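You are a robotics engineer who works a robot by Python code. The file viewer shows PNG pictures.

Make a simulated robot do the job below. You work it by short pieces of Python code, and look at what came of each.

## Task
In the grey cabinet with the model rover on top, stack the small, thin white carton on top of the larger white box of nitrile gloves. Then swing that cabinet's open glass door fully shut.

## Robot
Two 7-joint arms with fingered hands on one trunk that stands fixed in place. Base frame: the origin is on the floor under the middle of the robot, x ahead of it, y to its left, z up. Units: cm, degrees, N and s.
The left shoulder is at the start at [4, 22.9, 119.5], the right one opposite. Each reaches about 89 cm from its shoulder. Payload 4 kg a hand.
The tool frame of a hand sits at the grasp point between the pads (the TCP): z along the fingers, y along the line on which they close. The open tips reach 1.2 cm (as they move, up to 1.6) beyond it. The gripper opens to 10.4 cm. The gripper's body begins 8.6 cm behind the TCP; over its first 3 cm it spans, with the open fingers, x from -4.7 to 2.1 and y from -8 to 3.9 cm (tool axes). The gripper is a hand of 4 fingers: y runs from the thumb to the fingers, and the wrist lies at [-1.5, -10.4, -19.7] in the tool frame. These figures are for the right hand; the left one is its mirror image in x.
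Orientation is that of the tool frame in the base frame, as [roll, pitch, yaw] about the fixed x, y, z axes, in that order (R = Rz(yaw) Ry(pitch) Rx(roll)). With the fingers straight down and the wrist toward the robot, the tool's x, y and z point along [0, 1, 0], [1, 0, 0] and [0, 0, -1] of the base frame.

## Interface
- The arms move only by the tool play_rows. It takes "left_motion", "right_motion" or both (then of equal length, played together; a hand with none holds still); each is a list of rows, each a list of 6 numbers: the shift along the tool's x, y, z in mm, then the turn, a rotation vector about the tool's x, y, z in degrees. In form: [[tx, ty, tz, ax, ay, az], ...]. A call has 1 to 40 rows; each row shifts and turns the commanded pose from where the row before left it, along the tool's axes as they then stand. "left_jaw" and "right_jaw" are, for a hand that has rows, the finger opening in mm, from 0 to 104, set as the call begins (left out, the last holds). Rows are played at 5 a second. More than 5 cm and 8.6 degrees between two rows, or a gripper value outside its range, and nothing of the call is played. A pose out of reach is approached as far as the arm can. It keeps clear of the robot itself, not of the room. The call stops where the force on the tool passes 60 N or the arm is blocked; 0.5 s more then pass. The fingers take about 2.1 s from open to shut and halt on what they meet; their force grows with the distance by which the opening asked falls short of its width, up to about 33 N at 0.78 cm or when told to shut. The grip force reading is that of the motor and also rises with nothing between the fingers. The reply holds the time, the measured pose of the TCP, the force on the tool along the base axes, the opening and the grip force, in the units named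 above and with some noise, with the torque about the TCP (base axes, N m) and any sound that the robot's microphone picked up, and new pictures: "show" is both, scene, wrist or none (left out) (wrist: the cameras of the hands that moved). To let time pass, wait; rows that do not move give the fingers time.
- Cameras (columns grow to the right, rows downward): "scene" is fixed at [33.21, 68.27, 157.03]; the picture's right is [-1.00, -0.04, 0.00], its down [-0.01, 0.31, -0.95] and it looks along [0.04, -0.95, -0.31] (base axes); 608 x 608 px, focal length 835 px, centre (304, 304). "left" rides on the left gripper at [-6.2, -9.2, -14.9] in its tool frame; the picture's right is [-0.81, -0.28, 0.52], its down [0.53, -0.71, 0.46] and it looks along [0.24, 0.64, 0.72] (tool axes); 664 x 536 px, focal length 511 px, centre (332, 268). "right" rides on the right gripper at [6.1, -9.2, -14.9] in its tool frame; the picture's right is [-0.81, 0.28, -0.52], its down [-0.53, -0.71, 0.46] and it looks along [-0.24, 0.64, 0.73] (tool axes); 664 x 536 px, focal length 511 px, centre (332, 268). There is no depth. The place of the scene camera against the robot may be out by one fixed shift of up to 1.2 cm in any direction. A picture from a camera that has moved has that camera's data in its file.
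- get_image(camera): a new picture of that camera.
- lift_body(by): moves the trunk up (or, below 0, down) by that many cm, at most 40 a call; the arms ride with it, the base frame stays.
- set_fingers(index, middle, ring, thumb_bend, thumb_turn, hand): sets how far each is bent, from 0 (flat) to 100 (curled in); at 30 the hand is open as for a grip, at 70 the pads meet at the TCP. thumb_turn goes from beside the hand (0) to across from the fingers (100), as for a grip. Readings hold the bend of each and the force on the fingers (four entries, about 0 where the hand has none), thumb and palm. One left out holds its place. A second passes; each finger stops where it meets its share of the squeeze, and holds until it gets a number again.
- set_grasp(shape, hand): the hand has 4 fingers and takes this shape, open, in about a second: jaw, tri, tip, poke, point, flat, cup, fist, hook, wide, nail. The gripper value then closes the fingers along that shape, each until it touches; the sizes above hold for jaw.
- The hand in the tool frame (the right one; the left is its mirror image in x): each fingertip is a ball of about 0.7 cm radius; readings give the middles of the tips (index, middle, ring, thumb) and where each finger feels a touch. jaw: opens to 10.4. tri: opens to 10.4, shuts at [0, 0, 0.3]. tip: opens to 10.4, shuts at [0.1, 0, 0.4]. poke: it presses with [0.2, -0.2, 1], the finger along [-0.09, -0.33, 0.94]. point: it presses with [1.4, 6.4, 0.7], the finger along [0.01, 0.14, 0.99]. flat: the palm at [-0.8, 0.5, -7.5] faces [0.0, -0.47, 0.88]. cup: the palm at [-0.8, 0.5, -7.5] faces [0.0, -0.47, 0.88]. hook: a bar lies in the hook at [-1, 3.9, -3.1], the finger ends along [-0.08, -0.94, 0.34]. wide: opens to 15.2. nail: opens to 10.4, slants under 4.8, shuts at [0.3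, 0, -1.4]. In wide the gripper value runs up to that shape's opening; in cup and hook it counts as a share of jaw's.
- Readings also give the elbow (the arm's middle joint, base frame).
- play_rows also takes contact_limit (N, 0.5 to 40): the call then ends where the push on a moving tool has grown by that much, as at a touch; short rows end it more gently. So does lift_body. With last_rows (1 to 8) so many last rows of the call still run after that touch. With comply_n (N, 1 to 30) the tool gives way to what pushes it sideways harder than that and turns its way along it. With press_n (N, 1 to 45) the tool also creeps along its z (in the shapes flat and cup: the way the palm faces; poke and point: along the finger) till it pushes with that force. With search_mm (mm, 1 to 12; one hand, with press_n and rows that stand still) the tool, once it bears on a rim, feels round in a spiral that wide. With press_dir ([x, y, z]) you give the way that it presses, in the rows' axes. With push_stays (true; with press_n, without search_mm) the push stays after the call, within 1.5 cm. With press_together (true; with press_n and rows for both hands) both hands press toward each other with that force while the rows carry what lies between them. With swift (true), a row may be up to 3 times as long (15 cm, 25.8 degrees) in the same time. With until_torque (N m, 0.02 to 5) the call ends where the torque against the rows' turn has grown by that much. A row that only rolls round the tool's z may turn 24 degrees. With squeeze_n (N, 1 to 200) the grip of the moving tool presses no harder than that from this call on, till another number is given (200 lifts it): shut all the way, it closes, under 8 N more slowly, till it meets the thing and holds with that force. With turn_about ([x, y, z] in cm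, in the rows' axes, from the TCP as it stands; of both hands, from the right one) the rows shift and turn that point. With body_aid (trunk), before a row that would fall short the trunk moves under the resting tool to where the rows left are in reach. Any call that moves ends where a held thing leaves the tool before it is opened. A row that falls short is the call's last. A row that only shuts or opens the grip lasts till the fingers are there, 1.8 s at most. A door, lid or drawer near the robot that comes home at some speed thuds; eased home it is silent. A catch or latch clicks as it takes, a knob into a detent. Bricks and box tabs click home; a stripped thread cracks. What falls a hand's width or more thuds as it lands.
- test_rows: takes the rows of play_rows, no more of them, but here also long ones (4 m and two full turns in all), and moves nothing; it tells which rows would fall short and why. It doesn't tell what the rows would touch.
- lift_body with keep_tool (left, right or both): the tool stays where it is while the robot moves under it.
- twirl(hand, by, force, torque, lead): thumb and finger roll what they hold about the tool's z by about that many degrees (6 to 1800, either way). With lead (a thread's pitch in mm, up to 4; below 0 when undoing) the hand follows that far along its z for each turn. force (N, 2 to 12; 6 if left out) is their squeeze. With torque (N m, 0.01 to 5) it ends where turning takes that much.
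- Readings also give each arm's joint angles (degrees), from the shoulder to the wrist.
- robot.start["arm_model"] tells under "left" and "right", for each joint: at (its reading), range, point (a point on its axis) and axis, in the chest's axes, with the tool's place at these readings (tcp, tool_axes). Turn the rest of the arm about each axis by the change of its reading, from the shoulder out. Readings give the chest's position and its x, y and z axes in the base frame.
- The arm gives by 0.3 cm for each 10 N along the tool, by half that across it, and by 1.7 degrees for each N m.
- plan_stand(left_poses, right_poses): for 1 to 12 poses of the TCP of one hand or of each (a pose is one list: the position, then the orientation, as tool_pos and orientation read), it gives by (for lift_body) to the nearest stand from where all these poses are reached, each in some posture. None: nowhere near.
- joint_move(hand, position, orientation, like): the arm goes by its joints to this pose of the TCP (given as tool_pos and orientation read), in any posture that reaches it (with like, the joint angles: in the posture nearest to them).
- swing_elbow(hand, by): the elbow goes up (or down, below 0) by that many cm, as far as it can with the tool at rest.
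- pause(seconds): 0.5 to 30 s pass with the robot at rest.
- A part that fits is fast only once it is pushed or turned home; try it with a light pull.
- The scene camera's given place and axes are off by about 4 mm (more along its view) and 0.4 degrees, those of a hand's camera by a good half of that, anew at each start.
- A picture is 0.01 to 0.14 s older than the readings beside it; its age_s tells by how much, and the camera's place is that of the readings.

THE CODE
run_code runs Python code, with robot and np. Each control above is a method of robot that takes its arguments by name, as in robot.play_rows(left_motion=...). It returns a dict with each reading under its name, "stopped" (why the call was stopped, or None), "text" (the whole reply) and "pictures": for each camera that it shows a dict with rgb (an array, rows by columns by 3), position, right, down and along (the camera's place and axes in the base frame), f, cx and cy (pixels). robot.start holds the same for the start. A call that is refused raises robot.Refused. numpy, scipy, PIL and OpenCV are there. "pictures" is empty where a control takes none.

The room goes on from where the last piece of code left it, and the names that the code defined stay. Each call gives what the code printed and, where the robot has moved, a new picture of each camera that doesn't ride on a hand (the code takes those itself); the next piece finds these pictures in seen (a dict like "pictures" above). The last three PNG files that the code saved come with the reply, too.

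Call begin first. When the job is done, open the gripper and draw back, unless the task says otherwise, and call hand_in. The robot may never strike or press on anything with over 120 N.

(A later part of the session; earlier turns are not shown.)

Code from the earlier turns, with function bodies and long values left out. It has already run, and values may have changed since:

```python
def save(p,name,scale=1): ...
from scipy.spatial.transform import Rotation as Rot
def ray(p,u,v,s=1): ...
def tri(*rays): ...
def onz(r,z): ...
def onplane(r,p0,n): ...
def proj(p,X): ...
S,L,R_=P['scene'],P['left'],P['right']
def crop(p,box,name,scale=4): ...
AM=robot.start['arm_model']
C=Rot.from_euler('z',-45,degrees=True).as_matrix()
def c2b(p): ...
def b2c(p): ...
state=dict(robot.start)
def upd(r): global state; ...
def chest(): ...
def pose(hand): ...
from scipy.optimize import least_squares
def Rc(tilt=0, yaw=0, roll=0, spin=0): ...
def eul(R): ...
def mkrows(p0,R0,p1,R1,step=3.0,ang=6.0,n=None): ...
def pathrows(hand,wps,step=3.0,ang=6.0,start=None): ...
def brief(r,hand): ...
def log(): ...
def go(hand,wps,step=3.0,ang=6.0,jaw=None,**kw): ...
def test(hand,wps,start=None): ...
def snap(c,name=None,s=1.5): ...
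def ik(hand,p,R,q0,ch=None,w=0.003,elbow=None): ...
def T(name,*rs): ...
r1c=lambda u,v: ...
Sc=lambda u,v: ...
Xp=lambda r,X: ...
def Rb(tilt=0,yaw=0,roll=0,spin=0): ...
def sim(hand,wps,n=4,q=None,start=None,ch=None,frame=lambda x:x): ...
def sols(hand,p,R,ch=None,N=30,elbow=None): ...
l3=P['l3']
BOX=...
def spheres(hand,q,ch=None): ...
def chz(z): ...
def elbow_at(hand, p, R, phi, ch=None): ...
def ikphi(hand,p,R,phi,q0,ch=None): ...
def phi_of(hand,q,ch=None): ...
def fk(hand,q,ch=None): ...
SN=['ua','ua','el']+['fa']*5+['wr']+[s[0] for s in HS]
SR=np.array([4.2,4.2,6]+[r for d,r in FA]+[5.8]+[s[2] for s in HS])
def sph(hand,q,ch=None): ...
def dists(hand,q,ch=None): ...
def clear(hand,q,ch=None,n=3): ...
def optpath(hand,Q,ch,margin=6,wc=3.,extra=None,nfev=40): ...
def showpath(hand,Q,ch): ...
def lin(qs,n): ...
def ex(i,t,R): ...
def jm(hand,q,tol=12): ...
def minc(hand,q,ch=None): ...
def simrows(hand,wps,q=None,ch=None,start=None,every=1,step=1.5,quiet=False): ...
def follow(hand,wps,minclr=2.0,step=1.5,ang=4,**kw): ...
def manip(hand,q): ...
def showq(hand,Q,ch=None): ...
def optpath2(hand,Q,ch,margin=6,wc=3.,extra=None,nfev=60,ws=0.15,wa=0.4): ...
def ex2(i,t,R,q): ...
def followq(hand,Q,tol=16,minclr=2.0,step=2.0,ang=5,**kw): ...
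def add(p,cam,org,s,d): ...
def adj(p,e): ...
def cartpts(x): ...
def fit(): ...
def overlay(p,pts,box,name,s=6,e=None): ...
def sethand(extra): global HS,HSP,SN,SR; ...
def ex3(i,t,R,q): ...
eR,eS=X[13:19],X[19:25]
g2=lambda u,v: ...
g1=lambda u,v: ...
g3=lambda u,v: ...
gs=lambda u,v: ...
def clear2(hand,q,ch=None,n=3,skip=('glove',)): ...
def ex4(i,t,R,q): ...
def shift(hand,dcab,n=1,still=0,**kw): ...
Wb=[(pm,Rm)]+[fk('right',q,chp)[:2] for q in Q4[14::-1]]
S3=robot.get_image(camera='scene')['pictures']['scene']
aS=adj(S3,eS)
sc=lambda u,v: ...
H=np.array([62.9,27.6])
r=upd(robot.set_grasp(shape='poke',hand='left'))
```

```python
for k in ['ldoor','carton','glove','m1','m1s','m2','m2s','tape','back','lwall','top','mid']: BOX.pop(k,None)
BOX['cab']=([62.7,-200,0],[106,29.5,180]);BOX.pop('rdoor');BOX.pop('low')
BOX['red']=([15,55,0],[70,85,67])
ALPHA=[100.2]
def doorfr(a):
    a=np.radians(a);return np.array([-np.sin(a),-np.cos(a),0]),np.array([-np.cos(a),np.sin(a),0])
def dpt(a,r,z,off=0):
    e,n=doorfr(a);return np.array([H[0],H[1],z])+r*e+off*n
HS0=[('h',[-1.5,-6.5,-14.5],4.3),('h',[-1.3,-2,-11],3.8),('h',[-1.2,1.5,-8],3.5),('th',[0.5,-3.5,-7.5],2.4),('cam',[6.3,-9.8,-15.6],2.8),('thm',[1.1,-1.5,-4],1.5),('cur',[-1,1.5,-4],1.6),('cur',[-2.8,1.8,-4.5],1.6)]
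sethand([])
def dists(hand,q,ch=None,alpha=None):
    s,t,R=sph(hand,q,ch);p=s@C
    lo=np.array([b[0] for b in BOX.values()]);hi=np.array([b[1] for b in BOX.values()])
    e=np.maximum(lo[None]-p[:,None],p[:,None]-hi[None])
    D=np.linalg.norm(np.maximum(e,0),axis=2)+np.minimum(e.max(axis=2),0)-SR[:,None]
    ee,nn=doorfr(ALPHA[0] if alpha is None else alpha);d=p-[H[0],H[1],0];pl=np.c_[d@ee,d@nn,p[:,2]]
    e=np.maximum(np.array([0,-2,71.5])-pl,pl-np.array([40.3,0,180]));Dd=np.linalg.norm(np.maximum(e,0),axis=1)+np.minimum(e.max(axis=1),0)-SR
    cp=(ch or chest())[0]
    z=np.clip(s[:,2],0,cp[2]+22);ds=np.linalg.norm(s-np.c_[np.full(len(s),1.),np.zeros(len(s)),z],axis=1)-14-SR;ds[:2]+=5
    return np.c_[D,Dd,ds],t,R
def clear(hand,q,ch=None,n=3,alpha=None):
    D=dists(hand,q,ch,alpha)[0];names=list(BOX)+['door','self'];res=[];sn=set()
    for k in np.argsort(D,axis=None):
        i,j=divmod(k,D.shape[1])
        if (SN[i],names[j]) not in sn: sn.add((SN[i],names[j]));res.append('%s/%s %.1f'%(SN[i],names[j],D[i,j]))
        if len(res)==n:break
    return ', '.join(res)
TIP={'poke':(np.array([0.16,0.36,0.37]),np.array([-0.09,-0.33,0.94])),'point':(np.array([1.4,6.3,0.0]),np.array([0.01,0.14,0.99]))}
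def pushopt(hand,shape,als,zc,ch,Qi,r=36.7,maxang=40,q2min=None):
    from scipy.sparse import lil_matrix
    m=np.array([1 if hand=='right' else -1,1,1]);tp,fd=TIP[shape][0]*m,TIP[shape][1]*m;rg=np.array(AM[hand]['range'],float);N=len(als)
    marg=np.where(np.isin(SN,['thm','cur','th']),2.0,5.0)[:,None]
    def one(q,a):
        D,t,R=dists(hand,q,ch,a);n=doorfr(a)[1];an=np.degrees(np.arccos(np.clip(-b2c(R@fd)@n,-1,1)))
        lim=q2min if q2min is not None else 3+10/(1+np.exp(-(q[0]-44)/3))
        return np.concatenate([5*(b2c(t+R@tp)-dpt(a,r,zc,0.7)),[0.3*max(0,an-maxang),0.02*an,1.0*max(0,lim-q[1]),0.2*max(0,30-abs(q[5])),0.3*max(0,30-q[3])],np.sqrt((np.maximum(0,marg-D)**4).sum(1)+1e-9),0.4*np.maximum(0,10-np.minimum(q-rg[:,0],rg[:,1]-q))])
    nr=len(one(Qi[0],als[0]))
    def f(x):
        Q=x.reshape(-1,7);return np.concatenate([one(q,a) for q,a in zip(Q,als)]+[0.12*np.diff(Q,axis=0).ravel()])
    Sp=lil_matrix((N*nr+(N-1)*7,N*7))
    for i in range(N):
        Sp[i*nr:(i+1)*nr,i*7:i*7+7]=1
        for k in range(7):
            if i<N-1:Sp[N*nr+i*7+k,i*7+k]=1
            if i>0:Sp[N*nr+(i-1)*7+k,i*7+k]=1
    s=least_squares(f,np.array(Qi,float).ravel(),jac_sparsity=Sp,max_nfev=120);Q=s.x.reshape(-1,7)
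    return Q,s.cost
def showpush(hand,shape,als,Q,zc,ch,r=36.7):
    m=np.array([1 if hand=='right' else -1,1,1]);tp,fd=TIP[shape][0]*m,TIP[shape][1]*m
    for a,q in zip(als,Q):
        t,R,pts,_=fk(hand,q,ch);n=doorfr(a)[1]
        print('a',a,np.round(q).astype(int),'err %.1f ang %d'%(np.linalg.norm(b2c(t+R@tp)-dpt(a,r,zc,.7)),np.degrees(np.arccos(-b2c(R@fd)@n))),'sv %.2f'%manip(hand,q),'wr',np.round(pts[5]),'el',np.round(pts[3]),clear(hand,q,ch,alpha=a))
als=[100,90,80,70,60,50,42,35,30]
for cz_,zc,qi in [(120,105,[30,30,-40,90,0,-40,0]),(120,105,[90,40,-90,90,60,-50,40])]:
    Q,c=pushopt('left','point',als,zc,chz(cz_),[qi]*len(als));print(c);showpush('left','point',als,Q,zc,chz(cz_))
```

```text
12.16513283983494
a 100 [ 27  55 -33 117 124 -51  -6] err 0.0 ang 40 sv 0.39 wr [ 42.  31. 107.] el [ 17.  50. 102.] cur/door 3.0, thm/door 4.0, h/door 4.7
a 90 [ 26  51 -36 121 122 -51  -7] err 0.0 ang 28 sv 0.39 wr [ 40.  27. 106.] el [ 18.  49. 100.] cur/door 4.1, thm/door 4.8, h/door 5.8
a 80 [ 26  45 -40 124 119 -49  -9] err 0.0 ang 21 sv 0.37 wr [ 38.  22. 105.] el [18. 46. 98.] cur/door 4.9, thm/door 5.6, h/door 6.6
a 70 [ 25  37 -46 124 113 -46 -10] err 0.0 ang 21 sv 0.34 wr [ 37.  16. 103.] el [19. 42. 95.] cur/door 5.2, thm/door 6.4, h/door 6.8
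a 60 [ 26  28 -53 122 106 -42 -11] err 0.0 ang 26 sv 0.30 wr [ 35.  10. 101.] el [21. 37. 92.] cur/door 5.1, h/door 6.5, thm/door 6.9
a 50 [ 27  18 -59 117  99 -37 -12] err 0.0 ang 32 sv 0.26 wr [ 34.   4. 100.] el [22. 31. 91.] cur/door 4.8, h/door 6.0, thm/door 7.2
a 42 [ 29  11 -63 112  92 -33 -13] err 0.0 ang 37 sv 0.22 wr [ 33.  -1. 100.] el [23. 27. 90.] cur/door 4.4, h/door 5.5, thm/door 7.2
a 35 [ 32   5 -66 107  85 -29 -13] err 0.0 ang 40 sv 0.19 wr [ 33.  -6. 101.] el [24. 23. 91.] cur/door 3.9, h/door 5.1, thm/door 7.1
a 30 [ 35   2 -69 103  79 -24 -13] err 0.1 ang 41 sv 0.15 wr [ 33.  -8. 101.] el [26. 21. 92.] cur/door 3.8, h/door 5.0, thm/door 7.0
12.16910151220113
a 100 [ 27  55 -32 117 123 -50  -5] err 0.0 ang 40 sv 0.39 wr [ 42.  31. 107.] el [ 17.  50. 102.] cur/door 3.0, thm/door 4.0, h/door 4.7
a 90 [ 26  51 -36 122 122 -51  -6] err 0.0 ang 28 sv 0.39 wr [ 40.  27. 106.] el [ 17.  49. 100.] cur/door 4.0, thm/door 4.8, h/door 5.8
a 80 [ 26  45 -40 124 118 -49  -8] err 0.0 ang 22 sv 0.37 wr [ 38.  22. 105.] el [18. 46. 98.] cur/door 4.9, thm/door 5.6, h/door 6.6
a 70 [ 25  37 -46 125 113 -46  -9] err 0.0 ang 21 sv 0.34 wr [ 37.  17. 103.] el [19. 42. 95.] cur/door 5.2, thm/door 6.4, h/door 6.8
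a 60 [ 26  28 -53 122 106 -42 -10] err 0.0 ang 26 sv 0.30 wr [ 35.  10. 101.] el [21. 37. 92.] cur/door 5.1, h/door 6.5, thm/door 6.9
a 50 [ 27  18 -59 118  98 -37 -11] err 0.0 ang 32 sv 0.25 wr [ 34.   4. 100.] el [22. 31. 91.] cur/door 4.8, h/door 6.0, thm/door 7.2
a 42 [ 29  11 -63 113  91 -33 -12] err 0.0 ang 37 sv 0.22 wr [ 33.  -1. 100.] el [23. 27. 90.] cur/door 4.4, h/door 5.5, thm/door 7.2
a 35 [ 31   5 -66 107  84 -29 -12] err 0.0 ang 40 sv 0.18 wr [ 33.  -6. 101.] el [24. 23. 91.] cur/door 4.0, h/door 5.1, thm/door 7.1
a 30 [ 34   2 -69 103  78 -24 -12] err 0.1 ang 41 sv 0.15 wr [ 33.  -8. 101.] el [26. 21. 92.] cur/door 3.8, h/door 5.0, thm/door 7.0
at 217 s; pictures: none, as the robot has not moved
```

```python
QL=Q.copy();alsL=list(als)
alsR=[36,30,24,16,8,0]
out=[]
for shape in ['poke','point']:
  for cz_,zc in [(126,90),(120,105),(126,108)]:
    for qi in [[0,15,0,110,70,70,-100],[-10,15,0,110,0,-60,0]]:
        Q,c=pushopt('right',shape,alsR,zc,chz(cz_),[qi]*len(alsR));out.append((c,shape,cz_,zc,Q))
out.sort(key=lambda x:x[0])
for c,shape,cz_,zc,Q in out[:6]:
    print(round(c,1),shape,cz_,zc);showpush('right',shape,alsR[::2]+[0],list(Q[::2])+[Q[-1]],zc,chz(cz_))
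```

```text
2.1 poke 126 90
a 36 [ -29   17  -22   88 -147  -98   95] err 0.0 ang 15 sv 0.43 wr [ 13. -21.  75.] el [ -9. -32.  96.] thm/door 2.2, cur/door 3.0, th/door 3.0
a 24 [ -28   23  -16   86 -142  -96   98] err 0.0 ang 8 sv 0.41 wr [ 15. -29.  75.] el [ -8. -35.  97.] thm/door 2.3, cur/door 3.5, th/door 3.6
a 8 [ -24   30  -11   80 -136  -89  100] err 0.0 ang 20 sv 0.37 wr [ 18. -39.  75.] el [ -4. -39.  97.] thm/door 2.4, cur/door 3.8, th/door 4.3
a 0 [ -20   32   -9   76 -134  -85  101] err 0.0 ang 28 sv 0.34 wr [ 21. -43.  76.] el [ -2. -41.  97.] thm/cab 2.3, thm/door 2.5, cur/cab 3.5
3.1 poke 126 108
a 36 [-28  19 -22 118  33  95 -87] err 0.0 ang 14 sv 0.56 wr [ 20. -19.  90.] el [ -8. -33.  96.] thm/door 2.5, cur/door 2.9, th/door 3.6
a 24 [-27  24 -13 115  42  95 -85] err 0.0 ang 7 sv 0.54 wr [ 23. -26.  89.] el [ -6. -36.  96.] thm/door 2.3, cur/door 3.5, th/door 3.7
a 8 [-23  30  -3 108  52  90 -82] err 0.0 ang 23 sv 0.48 wr [ 27. -35.  90.] el [ -4. -40.  97.] thm/door 2.0, th/door 3.5, cur/door 3.7
a 0 [-20  33  -1 103  57  86 -81] err 0.0 ang 31 sv 0.45 wr [ 29. -39.  90.] el [ -2. -42.  98.] thm/cab 1.7, thm/door 1.9, th/cab 3.3
3.2 point 126 90
a 36 [ -51   36  -27  117   59   74 -142] err 0.1 ang 37 sv 0.47 wr [  2. -24.  87.] el [-15. -42. 106.] cur/door 2.1, thm/door 3.6, h/door 4.0
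a 24 [ -50   36  -19  115   66   76 -141] err 0.0 ang 20 sv 0.46 wr [  6. -28.  86.] el [-14. -42. 106.] cur/door 3.2, thm/door 4.2, h/door 5.1
a 8 [ -44   40  -11  108   73   74 -140] err 0.0 ang 20 sv 0.42 wr [ 11. -36.  84.] el [-11. -45. 105.] cur/door 4.6, thm/door 5.3, h/door 6.4
a 0 [ -40   43   -9  103   76   70 -140] err 0.0 ang 25 sv 0.40 wr [ 15. -40.  84.] el [ -9. -46. 105.] cur/cab 4.9, cur/door 5.1, thm/cab 5.3
3.3 poke 120 105
a 36 [ -25   19  -22  122 -148  -94   93] err 0.0 ang 14 sv 0.57 wr [ 22. -18.  86.] el [ -7. -33.  89.] thm/door 2.5, cur/door 2.9, th/door 3.7
a 24 [ -25   23  -11  119 -138  -94   95] err 0.0 ang 7 sv 0.55 wr [ 24. -25.  86.] el [ -5. -36.  90.] thm/door 2.3, cur/door 3.5, th/door 3.7
a 8 [ -20   29   -2  112 -127  -89   98] err 0.0 ang 23 sv 0.49 wr [ 28. -34.  87.] el [ -3. -39.  91.] thm/door 1.9, th/door 3.4, cur/door 3.7
a 0 [ -17   32    1  107 -122  -85   99] err 0.0 ang 31 sv 0.46 wr [ 31. -38.  87.] el [ -1. -41.  91.] thm/cab 1.6, thm/door 1.8, th/cab 3.2
3.3 poke 120 105
a 36 [-25  19 -22 122  32  95 -87] err 0.0 ang 14 sv 0.57 wr [ 22. -18.  86.] el [ -6. -33.  89.] thm/door 2.5, cur/door 2.9, th/door 3.7
a 24 [-24  23 -12 119  42  94 -84] err 0.0 ang 7 sv 0.55 wr [ 24. -25.  86.] el [ -5. -36.  90.] thm/door 2.3, cur/door 3.5, th/door 3.7
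a 8 [-20  29  -2 112  53  89 -82] err 0.0 ang 23 sv 0.49 wr [ 28. -34.  87.] el [ -3. -39.  91.] thm/door 1.9, th/door 3.4, cur/door 3.7
a 0 [-17  32   1 107  59  85 -81] err 0.0 ang 31 sv 0.46 wr [ 31. -38.  87.] el [ -1. -41.  91.] thm/cab 1.6, thm/door 1.8, th/cab 3.2
6.3 point 126 108
a 36 [ -56   35  -19  135 -132  -78   44] err 0.2 ang 36 sv 0.52 wr [  6. -24.  95.] el [-17. -42. 108.] cur/door 2.0, thm/door 2.3, h/door 3.7
a 24 [ -51   33  -11  132 -122  -81   46] err 0.0 ang 23 sv 0.52 wr [ 10. -27.  94.] el [-16. -41. 106.] thm/door 2.8, cur/door 3.1, h/door 4.9
a 8 [ -45   37    0  124 -111  -79   47] err 0.0 ang 31 sv 0.48 wr [ 16. -34.  93.] el [-12. -44. 104.] thm/door 4.0, cur/door 4.4, h/door 5.9
a 0 [ -41   40    4  119 -106  -75   47] err 0.0 ang 37 sv 0.45 wr [ 20. -38.  93.] el [ -9. -45. 104.] thm/cab 4.3, thm/door 4.6, cur/cab 4.7
at 217 s; pictures: none, as the robot has not moved
```

```python
r=upd(robot.set_grasp(shape='poke',hand='right'))
r=upd(robot.set_grasp(shape='point',hand='left'));print(r['left_fingertips'])
r=upd(robot.lift_body(by=122-state['chest position'][2],contact_limit=6));brief(r,'right')
q0=np.array(state['right_joint angles']);qrest=np.array([-34,42,0,112,57,80,-81.])
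showq('right',lin([q0,np.array([-5,15,-8,128,62,85,-90.]),qrest],4))
s=sph('right',qrest)[0]@C;print('sweep clearance',(np.linalg.norm(s[:,:2]-H,axis=1)-SR-40.3).min())
```

```text
[[-1.4, 6.26, 0.09], [0.95, -0.85, -5.09], [2.55, -1.15, -5.75], [-1.82, 3.32, -2.74]]
t 230.4 stopped None | cab [ 54.46  -5.43 121.9 ] base [ 34.67 -42.35 121.9 ] ori [124.7, -61.1, -10.9] F [-0.5, 0.6, 0.2] open 0.01 gf 0.1
   q [28.2, 1.9, -7.0, 136.3, 73.4, 98.5, -104.6] elbow cab [32.92 -0.47 92.84] chest [1.61, -0.0, 121.8] ff [0.0, 0.0, 0.0, 0.1, 0.0, 0.1]
[  28    2   -7  136   73   98 -105] sv 0.52 phi 4 tcp [ 54.  -5. 122.] wr [ 40.  11. 122.] el [34.  0. 93.] thm/cab 9.4, cur/cab 10.9, th/cab 11.2
[  20    5   -7  134   71   95 -101] sv 0.53 phi 7 tcp [ 55.  -6. 120.] wr [ 41.  11. 117.] el [32. -4. 90.] thm/cab 9.0, cur/cab 10.7, th/cab 10.7
[ 12   8  -8 132  68  92 -97] sv 0.53 phi 10 tcp [ 55.  -6. 118.] wr [ 41.  11. 111.] el [30. -9. 89.] thm/cab 8.8, th/cab 10.5, cur/cab 10.6
[  3  12  -8 130  65  88 -94] sv 0.52 phi 13 tcp [ 55.  -5. 116.] wr [ 41.   9. 106.] el [ 28. -14.  88.] thm/cab 8.9, th/cab 10.5, cur/cab 10.6
[ -5  15  -8 128  62  85 -90] sv 0.51 phi 17 tcp [ 55.  -4. 114.] wr [ 40.   7. 101.] el [ 26. -18.  88.] thm/cab 9.2, cur/cab 10.7, th/cab 10.9
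[-12  22  -6 124  61  84 -88] sv 0.51 phi 28 tcp [ 56.  -5. 111.] wr [41.  3. 96.] el [ 26. -24.  90.] thm/cab 8.0, cur/cab 9.5, th/cab 9.7
[-20  28  -4 120  60  82 -86] sv 0.49 phi 41 tcp [ 57.  -6. 108.] wr [42. -2. 92.] el [ 26. -29.  92.] thm/cab 6.9, cur/cab 8.4, th/cab 8.7
[-27  35  -2 116  58  81 -83] sv 0.47 phi 57 tcp [ 58.  -7. 106.] wr [43. -7. 89.] el [ 27. -33.  95.] thm/cab 5.9, cur/cab 7.4, th/cab 7.7
[-34  42   0 112  57  80 -81] sv 0.44 phi 75 tcp [ 59.  -8. 103.] wr [ 44. -12.  87.] el [ 28. -37.  99.] thm/cab 5.0, cur/cab 6.4, th/cab 6.8
sweep clearance -7.287253528100301
at 230 s; pictures: scene
```

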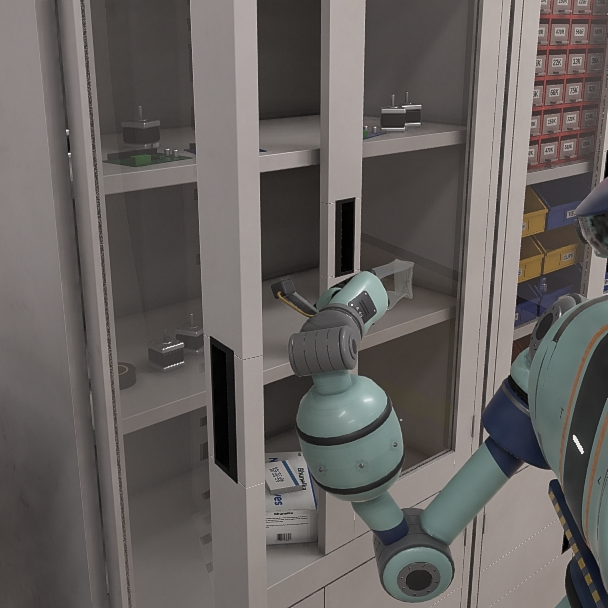

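```python
QR=[o for o in out if o[1]=='poke' and o[2]==120 and o[4][0][4]>0][0][4]
t,R,pts,_=fk('right',QR[-1]);print(b2c(t),b2c(pts[5]))
qrest,e,ee,d=ikphi('right',c2b([46,-28,102]),Rot.from_euler('z',-25,degrees=True).as_matrix()@R,45,QR[-1]);print(qrest,e,ee)
s=sph('right',qrest)[0]@C;print('sweep clearance',(np.linalg.norm(s[:,:2]-H,axis=1)-SR-40.3).min())
Q5=optpath2('right',lin([q0,qrest],8),None,margin=8,wc=3,nfev=60);showq('right',Q5)
W=[fk('right',q)[:2] for q in Q5[1:]];simrows('right',W);test('right',W)
```

```text
[ 62.04  -9.07 106.32] [48.6  -5.14 88.88]
[-38.72  -2.86  30.37 114.78  42.64  86.62 -65.64] 4.175581472442789e-05 0.013012944032862322
sweep clearance 4.951999150565577
[  28    2   -7  136   73   98 -105] sv 0.52 phi 4 tcp [ 54.  -5. 122.] wr [ 40.  11. 122.] el [34.  0. 93.] thm/cab 9.4, cur/cab 10.9, th/cab 11.2
[  19    3   -3  134   69   97 -100] sv 0.53 phi 4 tcp [ 55.  -8. 118.] wr [ 42.  10. 116.] el [31. -4. 90.] thm/cab 8.7, cur/key 9.5, th/cab 10.1
[ 11   5   2 131  66  96 -95] sv 0.55 phi 4 tcp [ 54. -11. 115.] wr [ 44.   8. 111.] el [28. -8. 88.] cur/key 8.2, thm/cab 8.5, thm/key 8.5
[  2   6   6 128  62  94 -90] sv 0.55 phi 6 tcp [ 54. -14. 113.] wr [ 45.   5. 105.] el [ 25. -12.  88.] thm/key 7.3, el/self 7.9, cur/key 7.9
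[ -7   6  11 125  58  93 -85] sv 0.55 phi 9 tcp [ 53. -16. 111.] wr [ 45.   2. 100.] el [ 22. -16.  87.] el/self 7.4, cam/cab 7.7, thm/key 7.9
[-15   6  16 123  54  91 -80] sv 0.54 phi 13 tcp [ 52. -19. 109.] wr [44. -3. 95.] el [ 19. -20.  88.] el/self 7.2, cam/cab 8.2, thm/key 10.0
[-23   4  21 120  50  90 -75] sv 0.53 phi 19 tcp [ 50. -22. 107.] wr [43. -8. 91.] el [ 15. -23.  89.] el/self 7.2, cam/cab 9.7, fa/self 10.0
[-31   1  26 117  46  88 -71] sv 0.52 phi 29 tcp [ 49. -25. 104.] wr [ 40. -13.  87.] el [ 10. -25.  91.] el/self 7.2, fa/self 9.2, ua/self 10.9
[-39  -3  30 115  43  87 -66] sv 0.51 phi 44 tcp [ 46. -28. 102.] wr [ 35. -19.  85.] el [  6. -26.  93.] el/self 7.4, fa/self 8.7, ua/self 10.2
[  19    6   -4  134   70   99 -101] e 0.0 phi 6 tcp [ 55.  -8. 118.] wr [ 42.  10. 116.] el [32. -5. 90.] thm/cab 8.7, cur/key 9.5, th/cab 10.1 min 8.7
[ 10   9  -1 131  67 100 -97] e 0.0 phi 9 tcp [ 54. -11. 115.] wr [ 44.   8. 111.] el [ 30. -10.  89.] cur/key 8.2, thm/cab 8.5, thm/key 8.5 min 8.2
[  1  13   2 128  64 101 -93] e 0.0 phi 14 tcp [ 54. -14. 113.] wr [ 45.   5. 105.] el [ 28. -15.  88.] thm/key 7.3, cur/key 7.9, cam/cab 8.1 min 7.3
[ -8  16   5 125  62 102 -90] e 0.0 phi 20 tcp [ 53. -16. 111.] wr [ 45.   2. 100.] el [ 25. -20.  89.] cam/cab 7.7, thm/key 7.9, cur/key 8.9 min 7.3
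[-18  18   9 123  59 102 -88] e 0.0 phi 28 tcp [ 52. -19. 109.] wr [44. -3. 95.] el [ 23. -25.  90.] cam/cab 8.2, thm/key 10.0, thm/cab 10.2 min 7.9
[-28  19  11 120  57 103 -85] e 0.0 phi 38 tcp [ 50. -22. 107.] wr [43. -8. 91.] el [ 19. -30.  92.] cam/cab 9.7, thm/cab 11.6, th/cab 12.3 min 8.7
[-37  19  13 117  56 104 -83] e 0.0 phi 52 tcp [ 49. -25. 104.] wr [ 40. -13.  87.] el [ 16. -33.  95.] cam/cab 12.3, thm/cab 13.6, fa/self 14.5 min 10.5
[-47  18  15 115  55 105 -82] e 0.0 phi 72 tcp [ 46. -28. 102.] wr [ 35. -19.  85.] el [ 12. -36.  98.] fa/self 14.9, cam/cab 16.1, ua/self 16.1 min 13.2
every row is in reach
right fingertips at the last pose, as now bent (base frame): [[12.9, -52.8, 102.0], [12.2, -48.3, 99.8], [10.6, -47.5, 99.2], [13.6, -48.9, 100.0]]
at 230 s; pictures: scene
```

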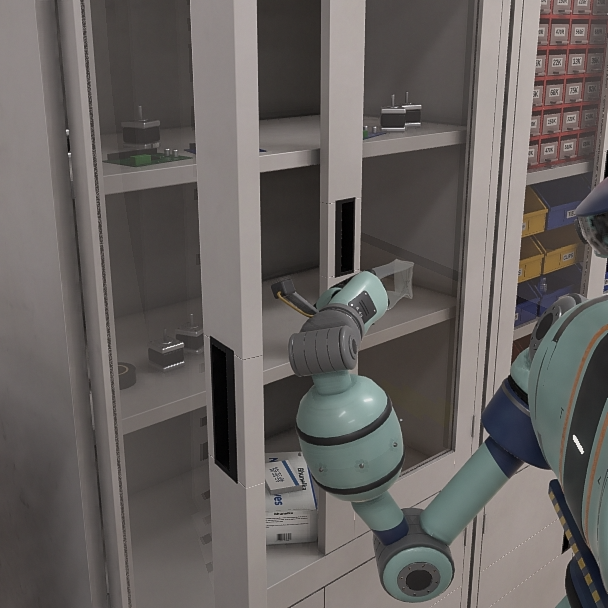

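```python
ok=follow('right',W,minclr=4,step=2,ang=5)
q=np.array(state['right_joint angles']);s=sph('right',q)[0]@C;print('sweep clearance',(np.linalg.norm(s[:,:2]-H,axis=1)-SR-40.3).min())
S4=robot.get_image(camera='scene')['pictures']['scene'];crop(S4,(240,420,360,580),'c1.png',6)
sethand([('thm',[1.82,3.32,-2.74],0.9),('cur',[-1,3.5,-4.3],1.4),('cur',[-2.8,3.3,-4.8],1.4)])
TIP['point']=(np.array([1.4,6.26,0.09]),np.array([0.01,0.14,0.99]))
alsL=[106,100,90,80,70,60,50,42,35,30];zL=106
QL,c=pushopt('left','point',alsL,zL,None,[[27,40,-45,120,110,-45,-10]]*len(alsL),maxang=36);print(c);showpush('left','point',alsL,QL,zL,None)
print(state['left_joint angles'])
```

```text
t 231.6 None [  19    5   -3  134   70   99 -100] phi 6 tcp [ 54.7  -8.5 118.4] err 0.3 F [-0.2, -0.7, 0.1] thm/cab 8.6, cur/key 9.2, th/cab 10.1
t 232.6 None [ 11   9  -1 130  67 100 -97] phi 9 tcp [ 54.3 -10.8 115.4] err 0.1 F [-0.1, 0.0, 0.2] cur/key 8.3, thm/cab 8.4, thm/key 8.6
t 233.6 None [  2  12   2 128  64 100 -93] phi 13 tcp [ 53.9 -13.4 113. ] err 0.3 F [-0.6, -0.8, 0.0] thm/key 7.3, cur/key 7.9, cam/cab 8.0
t 234.7 None [ -8  12   7 125  60  99 -89] phi 16 tcp [ 52.8 -16.4 110.7] err 0.2 F [0.3, -0.3, -0.5] cam/cab 7.8, thm/key 8.0, cur/key 9.0
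t 235.7 None [-17  13  11 122  57  98 -84] phi 22 tcp [ 52.  -18.9 108.6] err 0.2 F [-0.2, -0.4, -0.1] cam/cab 8.2, thm/key 10.1, thm/cab 10.1
t 237.3 None [-26  14  15 120  55  98 -82] phi 32 tcp [ 50.6 -21.9 106.8] err 0.3 F [-0.1, 0.1, 0.0] cam/cab 9.5, thm/cab 11.4, th/cab 12.1
t 238.3 None [-36  14  16 117  54 100 -80] phi 46 tcp [ 48.4 -24.8 104. ] err 0.2 F [0.4, 0.3, 0.4] cam/cab 12.3, fa/self 13.1, thm/cab 13.6
t 239.3 None [-46  13  18 115  52 100 -79] phi 65 tcp [ 46.  -27.9 101.9] err 0.1 F [0.1, 0.4, -0.3] fa/self 13.6, ua/self 14.8, cam/cab 15.9
sweep clearance 4.6998936761446615
12.467374089049429
a 106 [ 33  46 -41  94 147 -65 -39] err 0.0 ang 36 sv 0.41 wr [ 50.  33. 101.] el [ 21.  46. 102.] thm/door 1.4, cur/door 3.0, h/door 4.9
a 100 [ 32  46 -42  98 146 -65 -41] err 0.0 ang 28 sv 0.43 wr [ 48.  31. 101.] el [ 21.  46. 101.] thm/door 2.0, cur/door 3.7, h/door 5.5
a 90 [ 31  43 -44 103 144 -64 -43] err 0.0 ang 17 sv 0.45 wr [ 46.  26. 101.] el [ 21.  45. 100.] thm/door 2.9, cur/door 4.6, h/door 6.5
a 80 [ 30  37 -48 106 140 -61 -45] err 0.0 ang 15 sv 0.45 wr [ 44.  20. 100.] el [21. 42. 98.] thm/door 3.4, cur/door 4.7, h/door 6.7
a 70 [ 29  31 -52 108 135 -56 -47] err 0.0 ang 20 sv 0.43 wr [42. 14. 99.] el [22. 38. 96.] thm/door 3.7, cur/door 4.3, h/door 6.4
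a 60 [ 29  23 -56 108 129 -50 -49] err 0.0 ang 26 sv 0.39 wr [40.  8. 99.] el [23. 34. 94.] thm/door 3.8, cur/door 3.9, h/door 5.9
a 50 [ 30  16 -61 106 123 -42 -50] err 0.0 ang 32 sv 0.34 wr [38.  2. 99.] el [23. 30. 93.] cur/door 3.5, thm/door 3.7, h/door 5.3
a 42 [ 31  10 -64 103 116 -35 -52] err 0.0 ang 34 sv 0.29 wr [36. -3. 99.] el [24. 26. 93.] cur/door 3.1, thm/door 3.7, h/door 5.0
a 35 [ 32   4 -67 100 110 -29 -52] err 0.0 ang 36 sv 0.24 wr [ 35.  -6. 100.] el [25. 23. 93.] cur/door 2.8, thm/door 3.7, h/door 4.7
a 30 [ 35   1 -70  98 106 -22 -52] err 0.1 ang 36 sv 0.19 wr [ 34.  -9. 100.] el [26. 21. 94.] cur/door 2.9, thm/door 3.8, h/door 4.8
[114.4, 106.9, -98.7, 126.3, 61.9, -62.7, 38.9]
at 239 s; pictures: scene, c1.png
```

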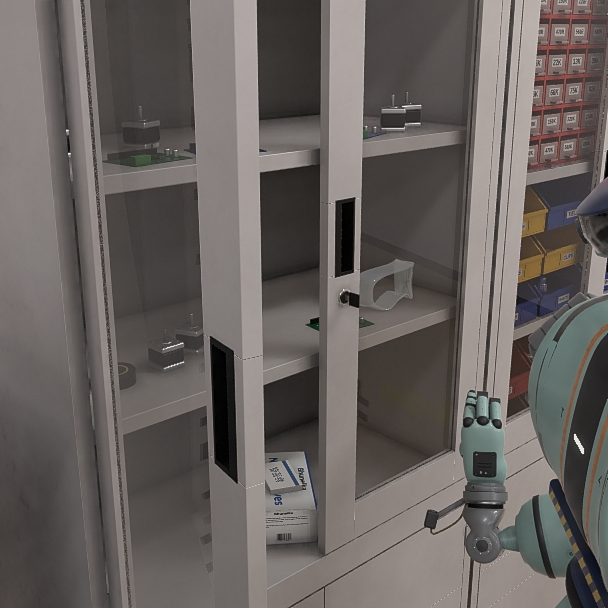

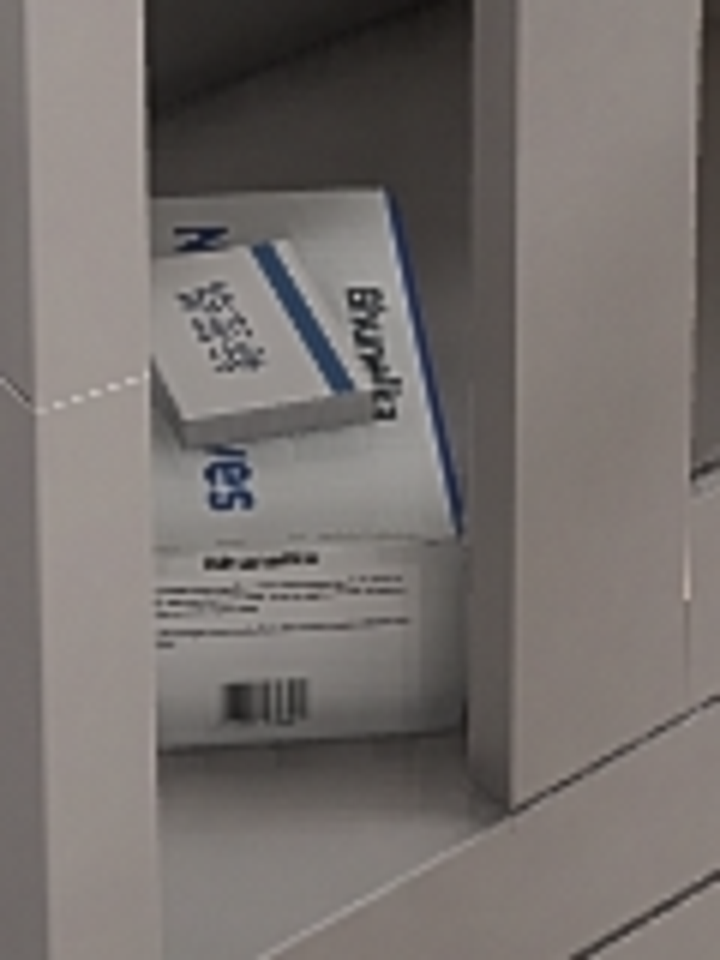

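```python
q0=np.array(state['left_joint angles'])
def ex5(i,t,R,q):
    sg=np.hypot(np.cos(np.radians(q[1])),np.sin(np.radians(q[2])))
    return np.array([60*max(0,0.8-sg),0.3*max(0,35-abs(q[5])),0.5*max(0,100-t[2])])
Q6=optpath2('left',lin([q0,np.array([85,70,-85,110,90,-60,15.]),QL[0]],6),None,margin=7,wc=3,extra=ex5,nfev=80)
for q in Q6:
    t,R,pts,_=fk('left',q);print(np.round(q).astype(int),'sv %.2f'%manip('left',q),'tcp',np.round(t),'wr',np.round(pts[5]),'el',np.round(pts[3]),clear('left',q))
W6=[fk('left',q)[:2] for q in Q6[1:]];WL=[fk('left',q)[:2] for q in QL[1:]]
qq=simrows('left',W6);test('left',W6+WL)
```

```text
[114 107 -99 126  62 -63  39] sv 0.37 tcp [ 44.  52. 111.] wr [ 29.  49. 127.] el [ -1.  57. 119.] ua/self 26.6, cam/door 32.1, fa/self 32.9
[108 102 -94 123  69 -63  32] sv 0.38 tcp [ 45.  49. 110.] wr [ 31.  48. 128.] el [  2.  57. 120.] ua/self 26.9, cam/door 30.9, fa/self 33.5
[101  97 -89 121  76 -63  26] sv 0.38 tcp [ 46.  47. 109.] wr [ 34.  48. 128.] el [  4.  57. 122.] ua/self 27.2, cam/door 29.6, fa/self 34.0
[ 94  92 -84 118  83 -63  19] sv 0.39 tcp [ 47.  43. 107.] wr [ 37.  47. 127.] el [  7.  57. 122.] ua/self 27.3, cam/door 28.1, wr/door 32.8
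[ 88  87 -79 115  90 -63  13] sv 0.40 tcp [ 47.  40. 106.] wr [ 39.  45. 126.] el [ 10.  57. 122.] cam/door 26.6, ua/self 27.4, thm/door 29.5
[ 81  82 -74 112  97 -63   6] sv 0.40 tcp [ 48.  36. 105.] wr [ 42.  44. 125.] el [ 13.  57. 121.] cam/door 25.2, thm/door 25.6, h/door 26.9
[ 74  77 -69 109 104 -64   0] sv 0.41 tcp [ 48.  31. 103.] wr [ 44.  42. 123.] el [ 16.  56. 120.] thm/door 21.5, h/door 23.5, cam/door 23.9
[ 67  72 -65 106 111 -64  -7] sv 0.42 tcp [ 47.  27. 102.] wr [ 46.  41. 120.] el [ 18.  55. 118.] thm/door 17.6, h/door 20.1, cur/door 20.1
[ 61  67 -60 104 119 -64 -13] sv 0.42 tcp [ 47.  23. 102.] wr [ 48.  39. 117.] el [ 20.  54. 115.] thm/door 13.9, cur/door 16.4, h/door 16.9
[ 54  62 -55 101 126 -64 -20] sv 0.43 tcp [ 46.  19. 101.] wr [ 49.  37. 114.] el [ 21.  52. 112.] thm/door 10.7, cur/door 13.2, h/door 14.1
[ 47  57 -50  98 133 -64 -26] sv 0.42 tcp [ 45.  16. 101.] wr [ 50.  36. 110.] el [ 22.  51. 109.] thm/door 8.2, cur/door 10.6, h/door 11.8
[ 40  52 -45  96 140 -65 -33] sv 0.42 tcp [ 45.  13. 101.] wr [ 50.  35. 106.] el [ 22.  49. 105.] thm/door 6.4, cur/door 8.5, h/door 10.0
[ 33  46 -41  94 147 -65 -39] sv 0.41 tcp [ 44.  11. 102.] wr [ 50.  33. 101.] el [ 21.  46. 102.] thm/door 5.5, cur/door 7.1, h/door 8.9
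[114 102 -99 123  69 -64  32] e 0.0 phi 78 tcp [ -3.  67. 110.] wr [-12.  56. 128.] el [-39.  42. 120.] ua/self 26.9, cam/door 30.9, fa/self 33.5 min 26.7
[ 113   97 -100  121   75  -65   25] e 0.0 phi 80 tcp [ -0.  65. 109.] wr [-10.  58. 128.] el [-37.  44. 121.] ua/self 27.2, cam/door 29.6, fa/self 34.1 min 27.0
[ 112   92 -101  118   83  -64   19] e 0.0 phi 83 tcp [  2.  64. 107.] wr [ -7.  59. 127.] el [-35.  46. 122.] ua/self 27.3, cam/door 28.1, wr/door 32.8 min 27.2
[ 110   87 -103  115   91  -62   13] e 0.0 phi 86 tcp [  6.  62. 106.] wr [ -4.  60. 126.] el [-33.  48. 123.] cam/door 26.6, ua/self 27.4, thm/door 29.5 min 26.6
[ 108   82 -104  112  100  -60    6] e 0.0 phi 89 tcp [  9.  59. 105.] wr [ -1.  61. 125.] el [-31.  49. 123.] cam/door 25.2, thm/door 25.6, h/door 26.9 min 25.2
[ 104   78 -104  109  110  -57   -3] e 0.0 phi 92 tcp [ 12.  56. 103.] wr [  2.  61. 123.] el [-28.  51. 124.] thm/door 21.5, h/door 23.5, cam/door 23.9 min 21.5
[ 100   73 -103  106  121  -55  -12] e 0.0 phi 95 tcp [ 14.  53. 102.] wr [  4.  62. 120.] el [-26.  52. 123.] thm/door 17.6, h/door 20.1, cur/door 20.1 min 17.6
[  94   69 -101  104  133  -53  -22] e 0.0 phi 96 tcp [ 17.  49. 102.] wr [  6.  62. 117.] el [-24.  53. 122.] thm/door 13.9, cur/door 16.4, h/door 16.9 min 13.9
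[ 87  66 -98 101 145 -53 -33] e 0.0 phi 96 tcp [ 19.  46. 101.] wr [  8.  61. 114.] el [-22.  53. 120.] thm/door 10.7, cur/door 13.2, h/door 14.1 min 10.7
[ 79  62 -94  98 156 -54 -43] e 0.0 phi 95 tcp [ 21.  43. 101.] wr [ 10.  61. 110.] el [-20.  54. 118.] thm/door 8.2, cur/door 10.6, h/door 11.8 min 8.2
[ 67  59 -84  96 164 -56 -51] e 0.0 phi 91 tcp [ 22.  41. 101.] wr [ 11.  60. 106.] el [-19.  53. 114.] thm/door 6.4, cur/door 8.5, h/door 10.0 min 6.4
[ 48  54 -64  94 164 -60 -53] e 0.0 phi 80 tcp [ 23.  39. 102.] wr [ 12.  59. 101.] el [-18.  51. 107.] thm/door 5.5, cur/door 7.1, h/door 8.9 min 5.5
every row is in reach
left fingertips at the last pose, as now bent (base frame): [[28.1, -33.6, 105.6], [31.0, -25.6, 102.1], [32.6, -25.3, 101.7], [28.1, -29.6, 104.7]]
at 239 s; pictures: scene
```

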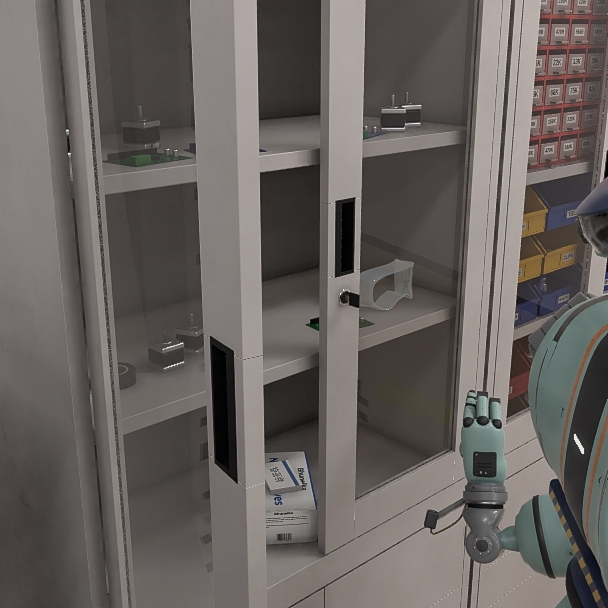

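```python
ok=follow('left',W6[:8],minclr=4,step=2.5,ang=6)
dz=fk('left',Q6[8])[2][3][2]-fk('left',state['left_joint angles'])[2][3][2];print(dz)
if ok:
    r=upd(robot.swing_elbow(hand='left',by=float(dz)));brief(r,'left')
    ok=follow('left',W6[8:],minclr=4,step=2,ang=5,contact_limit=4)
p=snap('left','l6')
```

```text
t 240.7 None [113 102 -98 124  68 -64  32] phi 78 tcp [ -3.1  66.6 109.8] err 0.1 F [-0.3, -0.2, -1.0] ua/self 27.0, cam/door 30.8, fa/self 33.5
t 241.6 None [112  97 -98 120  76 -65  26] phi 81 tcp [ -0.3  65.4 108.8] err 0.2 F [0.3, 0.7, -0.1] ua/self 27.2, cam/door 29.6, fa/self 34.2
t 242.4 None [110  92 -99 118  82 -64  20] phi 83 tcp [  2.4  63.8 107.4] err 0.1 F [0.0, 0.9, 0.2] ua/self 27.4, cam/door 27.9, wr/door 32.6
t 243.2 None [ 108   87 -100  115   91  -63   13] phi 86 tcp [  5.6  61.4 106.2] err 0.2 F [0.1, -0.2, -0.2] cam/door 26.5, ua/self 27.4, thm/door 29.3
t 244.1 None [ 104   83 -100  112  100  -60    6] phi 89 tcp [  8.5  59.1 104.6] err 0.2 F [-0.5, -0.3, -0.6] cam/door 25.4, thm/door 25.8, h/door 27.2
t 244.9 None [ 102   78 -102  109  110  -57   -2] phi 92 tcp [ 11.5  56.  103.5] err 0.1 F [1.1, 0.3, -0.3] thm/door 21.4, h/door 23.3, cam/door 23.7
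t 245.8 None [  97   73 -100  106  120  -55  -12] phi 94 tcp [ 14.4  52.6 102.3] err 0.3 F [1.1, 0.1, -0.8] thm/door 17.3, h/door 19.9, cur/door 19.9
t 246.7 None [  94   69 -102  103  133  -54  -22] phi 96 tcp [ 16.6  49.6 101.7] err 0.3 F [0.0, -0.4, -0.3] thm/door 14.1, cur/door 16.6, h/door 17.1
-6.97243304305735
t 248.3 stopped None | cab [ 16.6   49.72 101.68] base [ 46.9   23.42 101.68] ori [177.5, 30.9, 40.3] F [0.1, 0.0, -0.5] open 0.01 gf 0.1
   q [60.5, 67.3, -59.2, 103.5, 118.3, -64.4, -13.0] elbow cab [-24.83  51.29 115.63] chest [1.57, 0.04, 121.96] ff [0.0, 0.0, 0.0, 0.0, 0.0, 0.0]
t 250.5 None [ 55  63 -57 101 127 -63 -20] phi 78 tcp [ 18.8  46.2 101.1] err 0.1 F [-0.6, 0.9, 0.7] thm/door 10.6, cur/door 13.1, h/door 14.0
t 252.2 None [ 50  58 -54  98 135 -63 -28] phi 75 tcp [ 20.8  43.5 101.3] err 0.2 F [-0.3, -1.0, 0.6] thm/door 8.3, cur/door 10.7, h/door 11.9
t 253.7 None [ 44  54 -52  96 144 -62 -36] phi 72 tcp [ 22.4  41.1 101.1] err 0.3 F [-0.6, 0.2, 0.4] thm/door 6.5, cur/door 8.5, h/door 10.1
t 255.1 None [ 33  47 -42  94 148 -65 -40] phi 63 tcp [ 23.3  39.1 101.7] err 0.2 F [-0.1, -0.6, 1.0] thm/door 5.4, cur/door 7.0, h/door 8.8
at 255 s; pictures: scene, l6.png
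```

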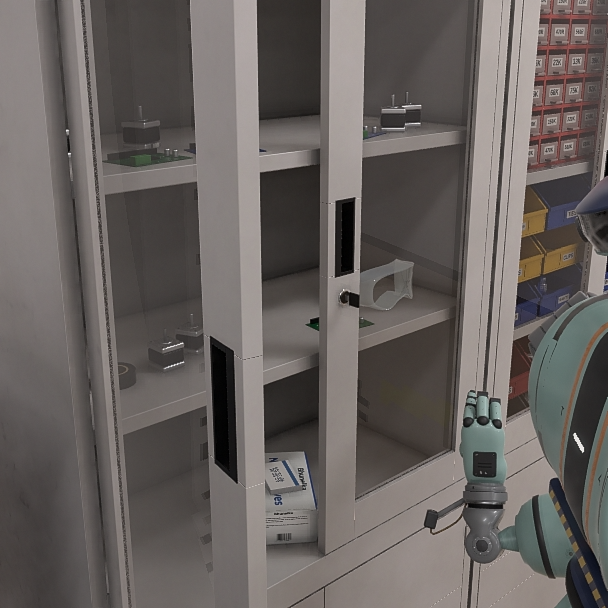

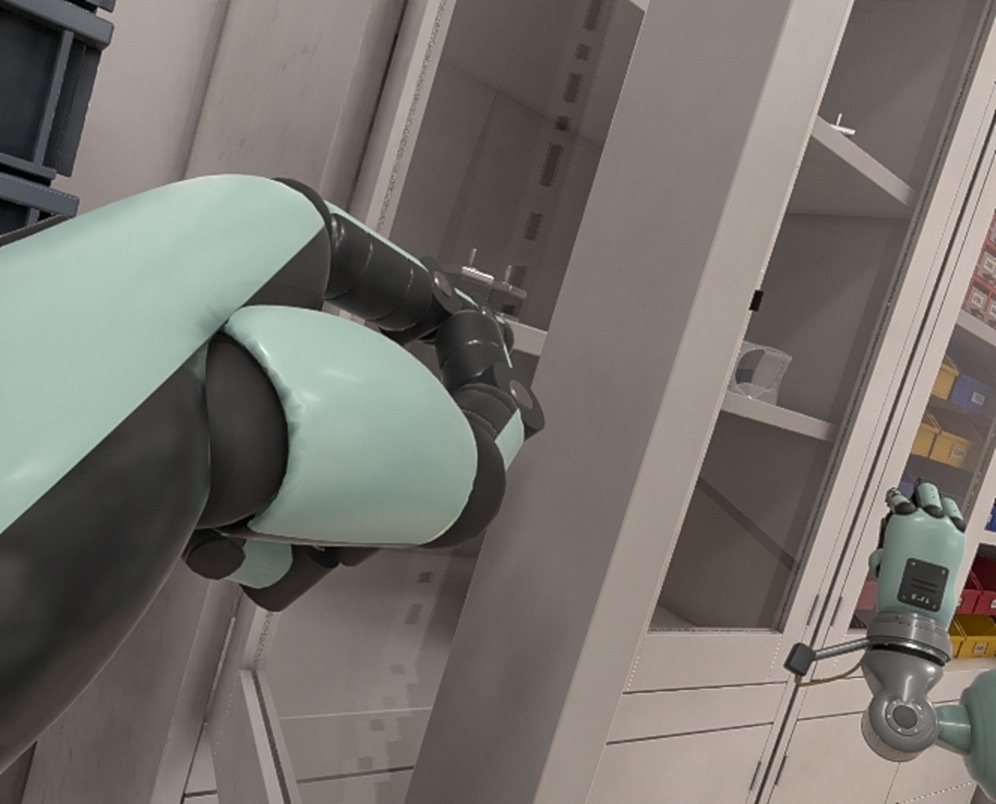

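```python
r=upd(robot.set_fingers(thumb_bend=100,thumb_turn=94,hand='left'));print(r['left_fingertips'],r['left_bend'])
p=robot.get_image(camera='left')['pictures']['left']
pts={'g%d'%z:dpt(100.2,33.4,z) for z in(98,106,112)};pts.update({'e%d'%z:dpt(100.2,40.1,z) for z in(98,106,112)});pts['T']=dpt(100.2,36.7,106)
pp_,RR=pose('left');pts['tip']=b2c(pp_+RR@np.array(r['left_fingertips'][0]))
overlay(p,pts,(200,0,600,536),'c1.png',2)
for a,q in zip(alsL,QL):
    R=fk('left',q)[1];print(a,R.T@c2b(-doorfr(a)[1]))
```

```text
[[-1.36, 6.12, 0.3], [1.01, -0.69, -5.71], [2.46, -1.08, -6.23], [-1.38, 3.26, -3.03]] [28.0, 100.0, 100.0, 100.0, 90.0]
106 [-0.52 -0.19  0.84]
100 [-0.46 -0.03  0.89]
90 [-0.3   0.2   0.93]
80 [-0.12  0.37  0.92]
70 [0.05 0.47 0.88]
60 [0.19 0.52 0.83]
50 [0.3  0.55 0.78]
42 [0.36 0.55 0.75]
35 [0.4  0.54 0.74]
30 [0.42 0.53 0.74]
at 256 s; pictures: scene, c1.png
```

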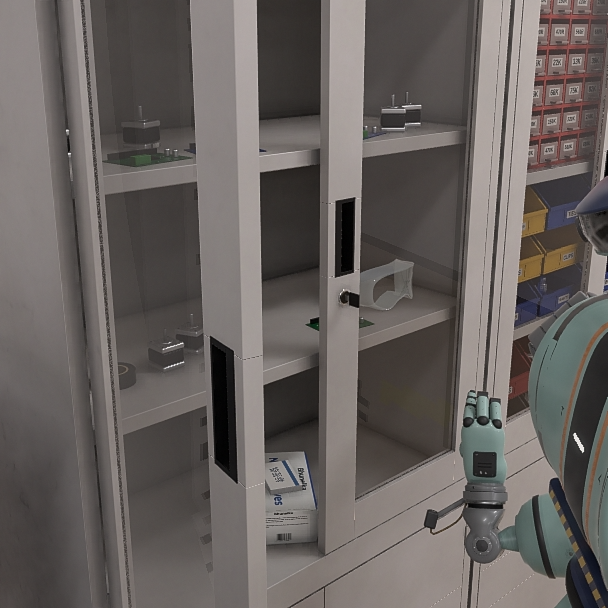

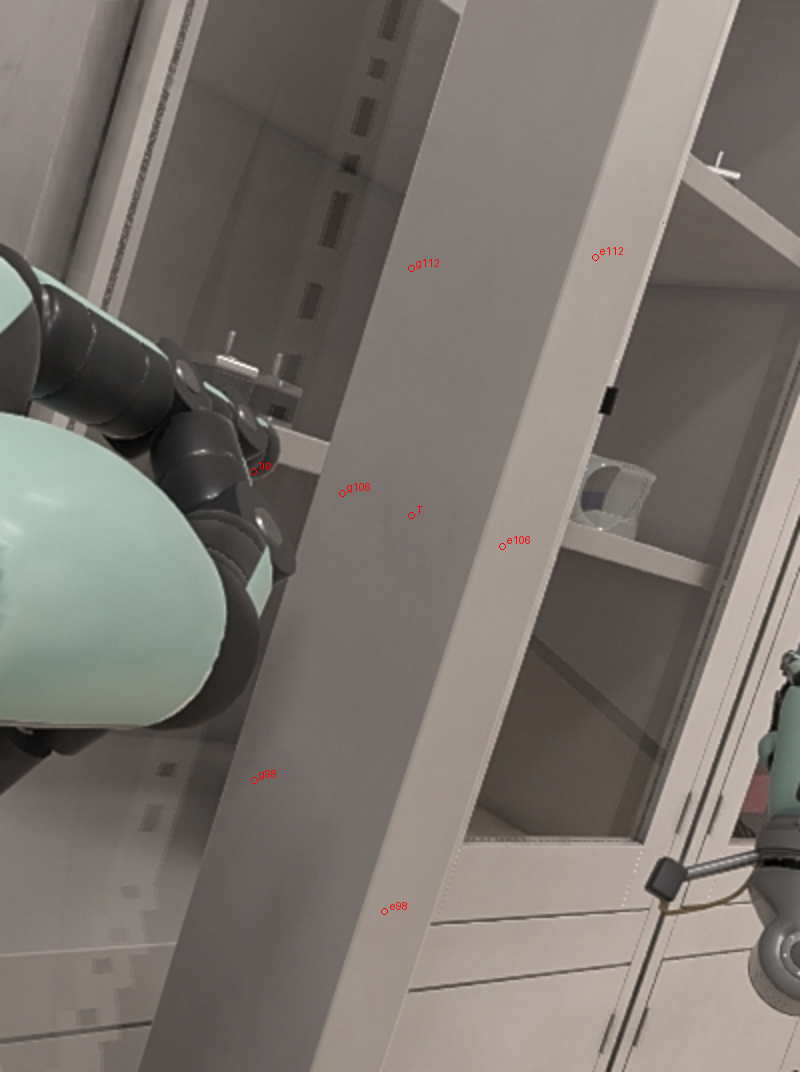

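```python
from scipy.interpolate import PchipInterpolator
fq=PchipInterpolator(alsL[::-1],QL[::-1]);tipL=np.array([-1.36,6.15,0.25])
def poseL(a,off=0.7,r=36.5):
    R=fk('left',fq(np.clip(a,30,106)))[1];return c2b(dpt(a,r,zL,off))-R@tipL,R
def push(hand,posef,a0,a1,da=1.0,lim=10,still=0):
    n=int(round(abs(a1-a0)/da));wps=[posef(a) for a in np.linspace(a0,a1,n+1)[1:]]
    rows=pathrows(hand,wps,5,8)+[[0]*6]*still
    r=upd(robot.play_rows(**{hand+'_motion':rows},contact_limit=lim));log()
    p,R=pose(hand);tip=b2c(p+R@np.array(state[hand+'_fingertips'][0]));d=tip[:2]-H;rr=np.linalg.norm(d);a=np.degrees(np.arctan2(-d[0],-d[1])-0.7/rr)
    print('t',r['time_s'],r['stopped'],'alpha %.1f r %.1f'%(a,rr),'tip',tip,'F',b2c(r[hand+'_force']),'ff',r[hand+'_finger forces'],np.round(state[hand+'_joint angles']).astype(int),clear(hand,np.array(state[hand+'_joint angles']),alpha=a))
    ex=[l for l in r['text'].split('\n') if not l.startswith(('left_','right_','time_s','chest','trunk travel',hand+' joints allow'))]
    if ex:print('   ',ex)
    return r
r=push('left',poseL,106,102,0.5,4)
r=push('left',poseL,102,95,0.4,8)
p=snap('left')
```

```text
t 258.0 None alpha 101.9 r 36.7 tip [ 27.11  35.87 105.78] F [ 0.35 -0.92 -0.2 ] ff [0.0, 0.0, 0.0, 0.0, 0.0, 0.0] [ 31  44 -38  96 143 -67 -38] thm/door 2.2, cur/door 3.8, h/door 5.6
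t 262.1 None alpha 94.9 r 36.6 tip [ 26.54  31.39 106.13] F [-0.21 -0.78  0.2 ] ff [0.0, 0.0, 0.0, 0.1, 0.0, 0.1] [ 30  42 -39 100 142 -67 -39] thm/door 2.8, cur/door 4.5, h/door 6.4
at 262 s; pictures: scene, left.png
```

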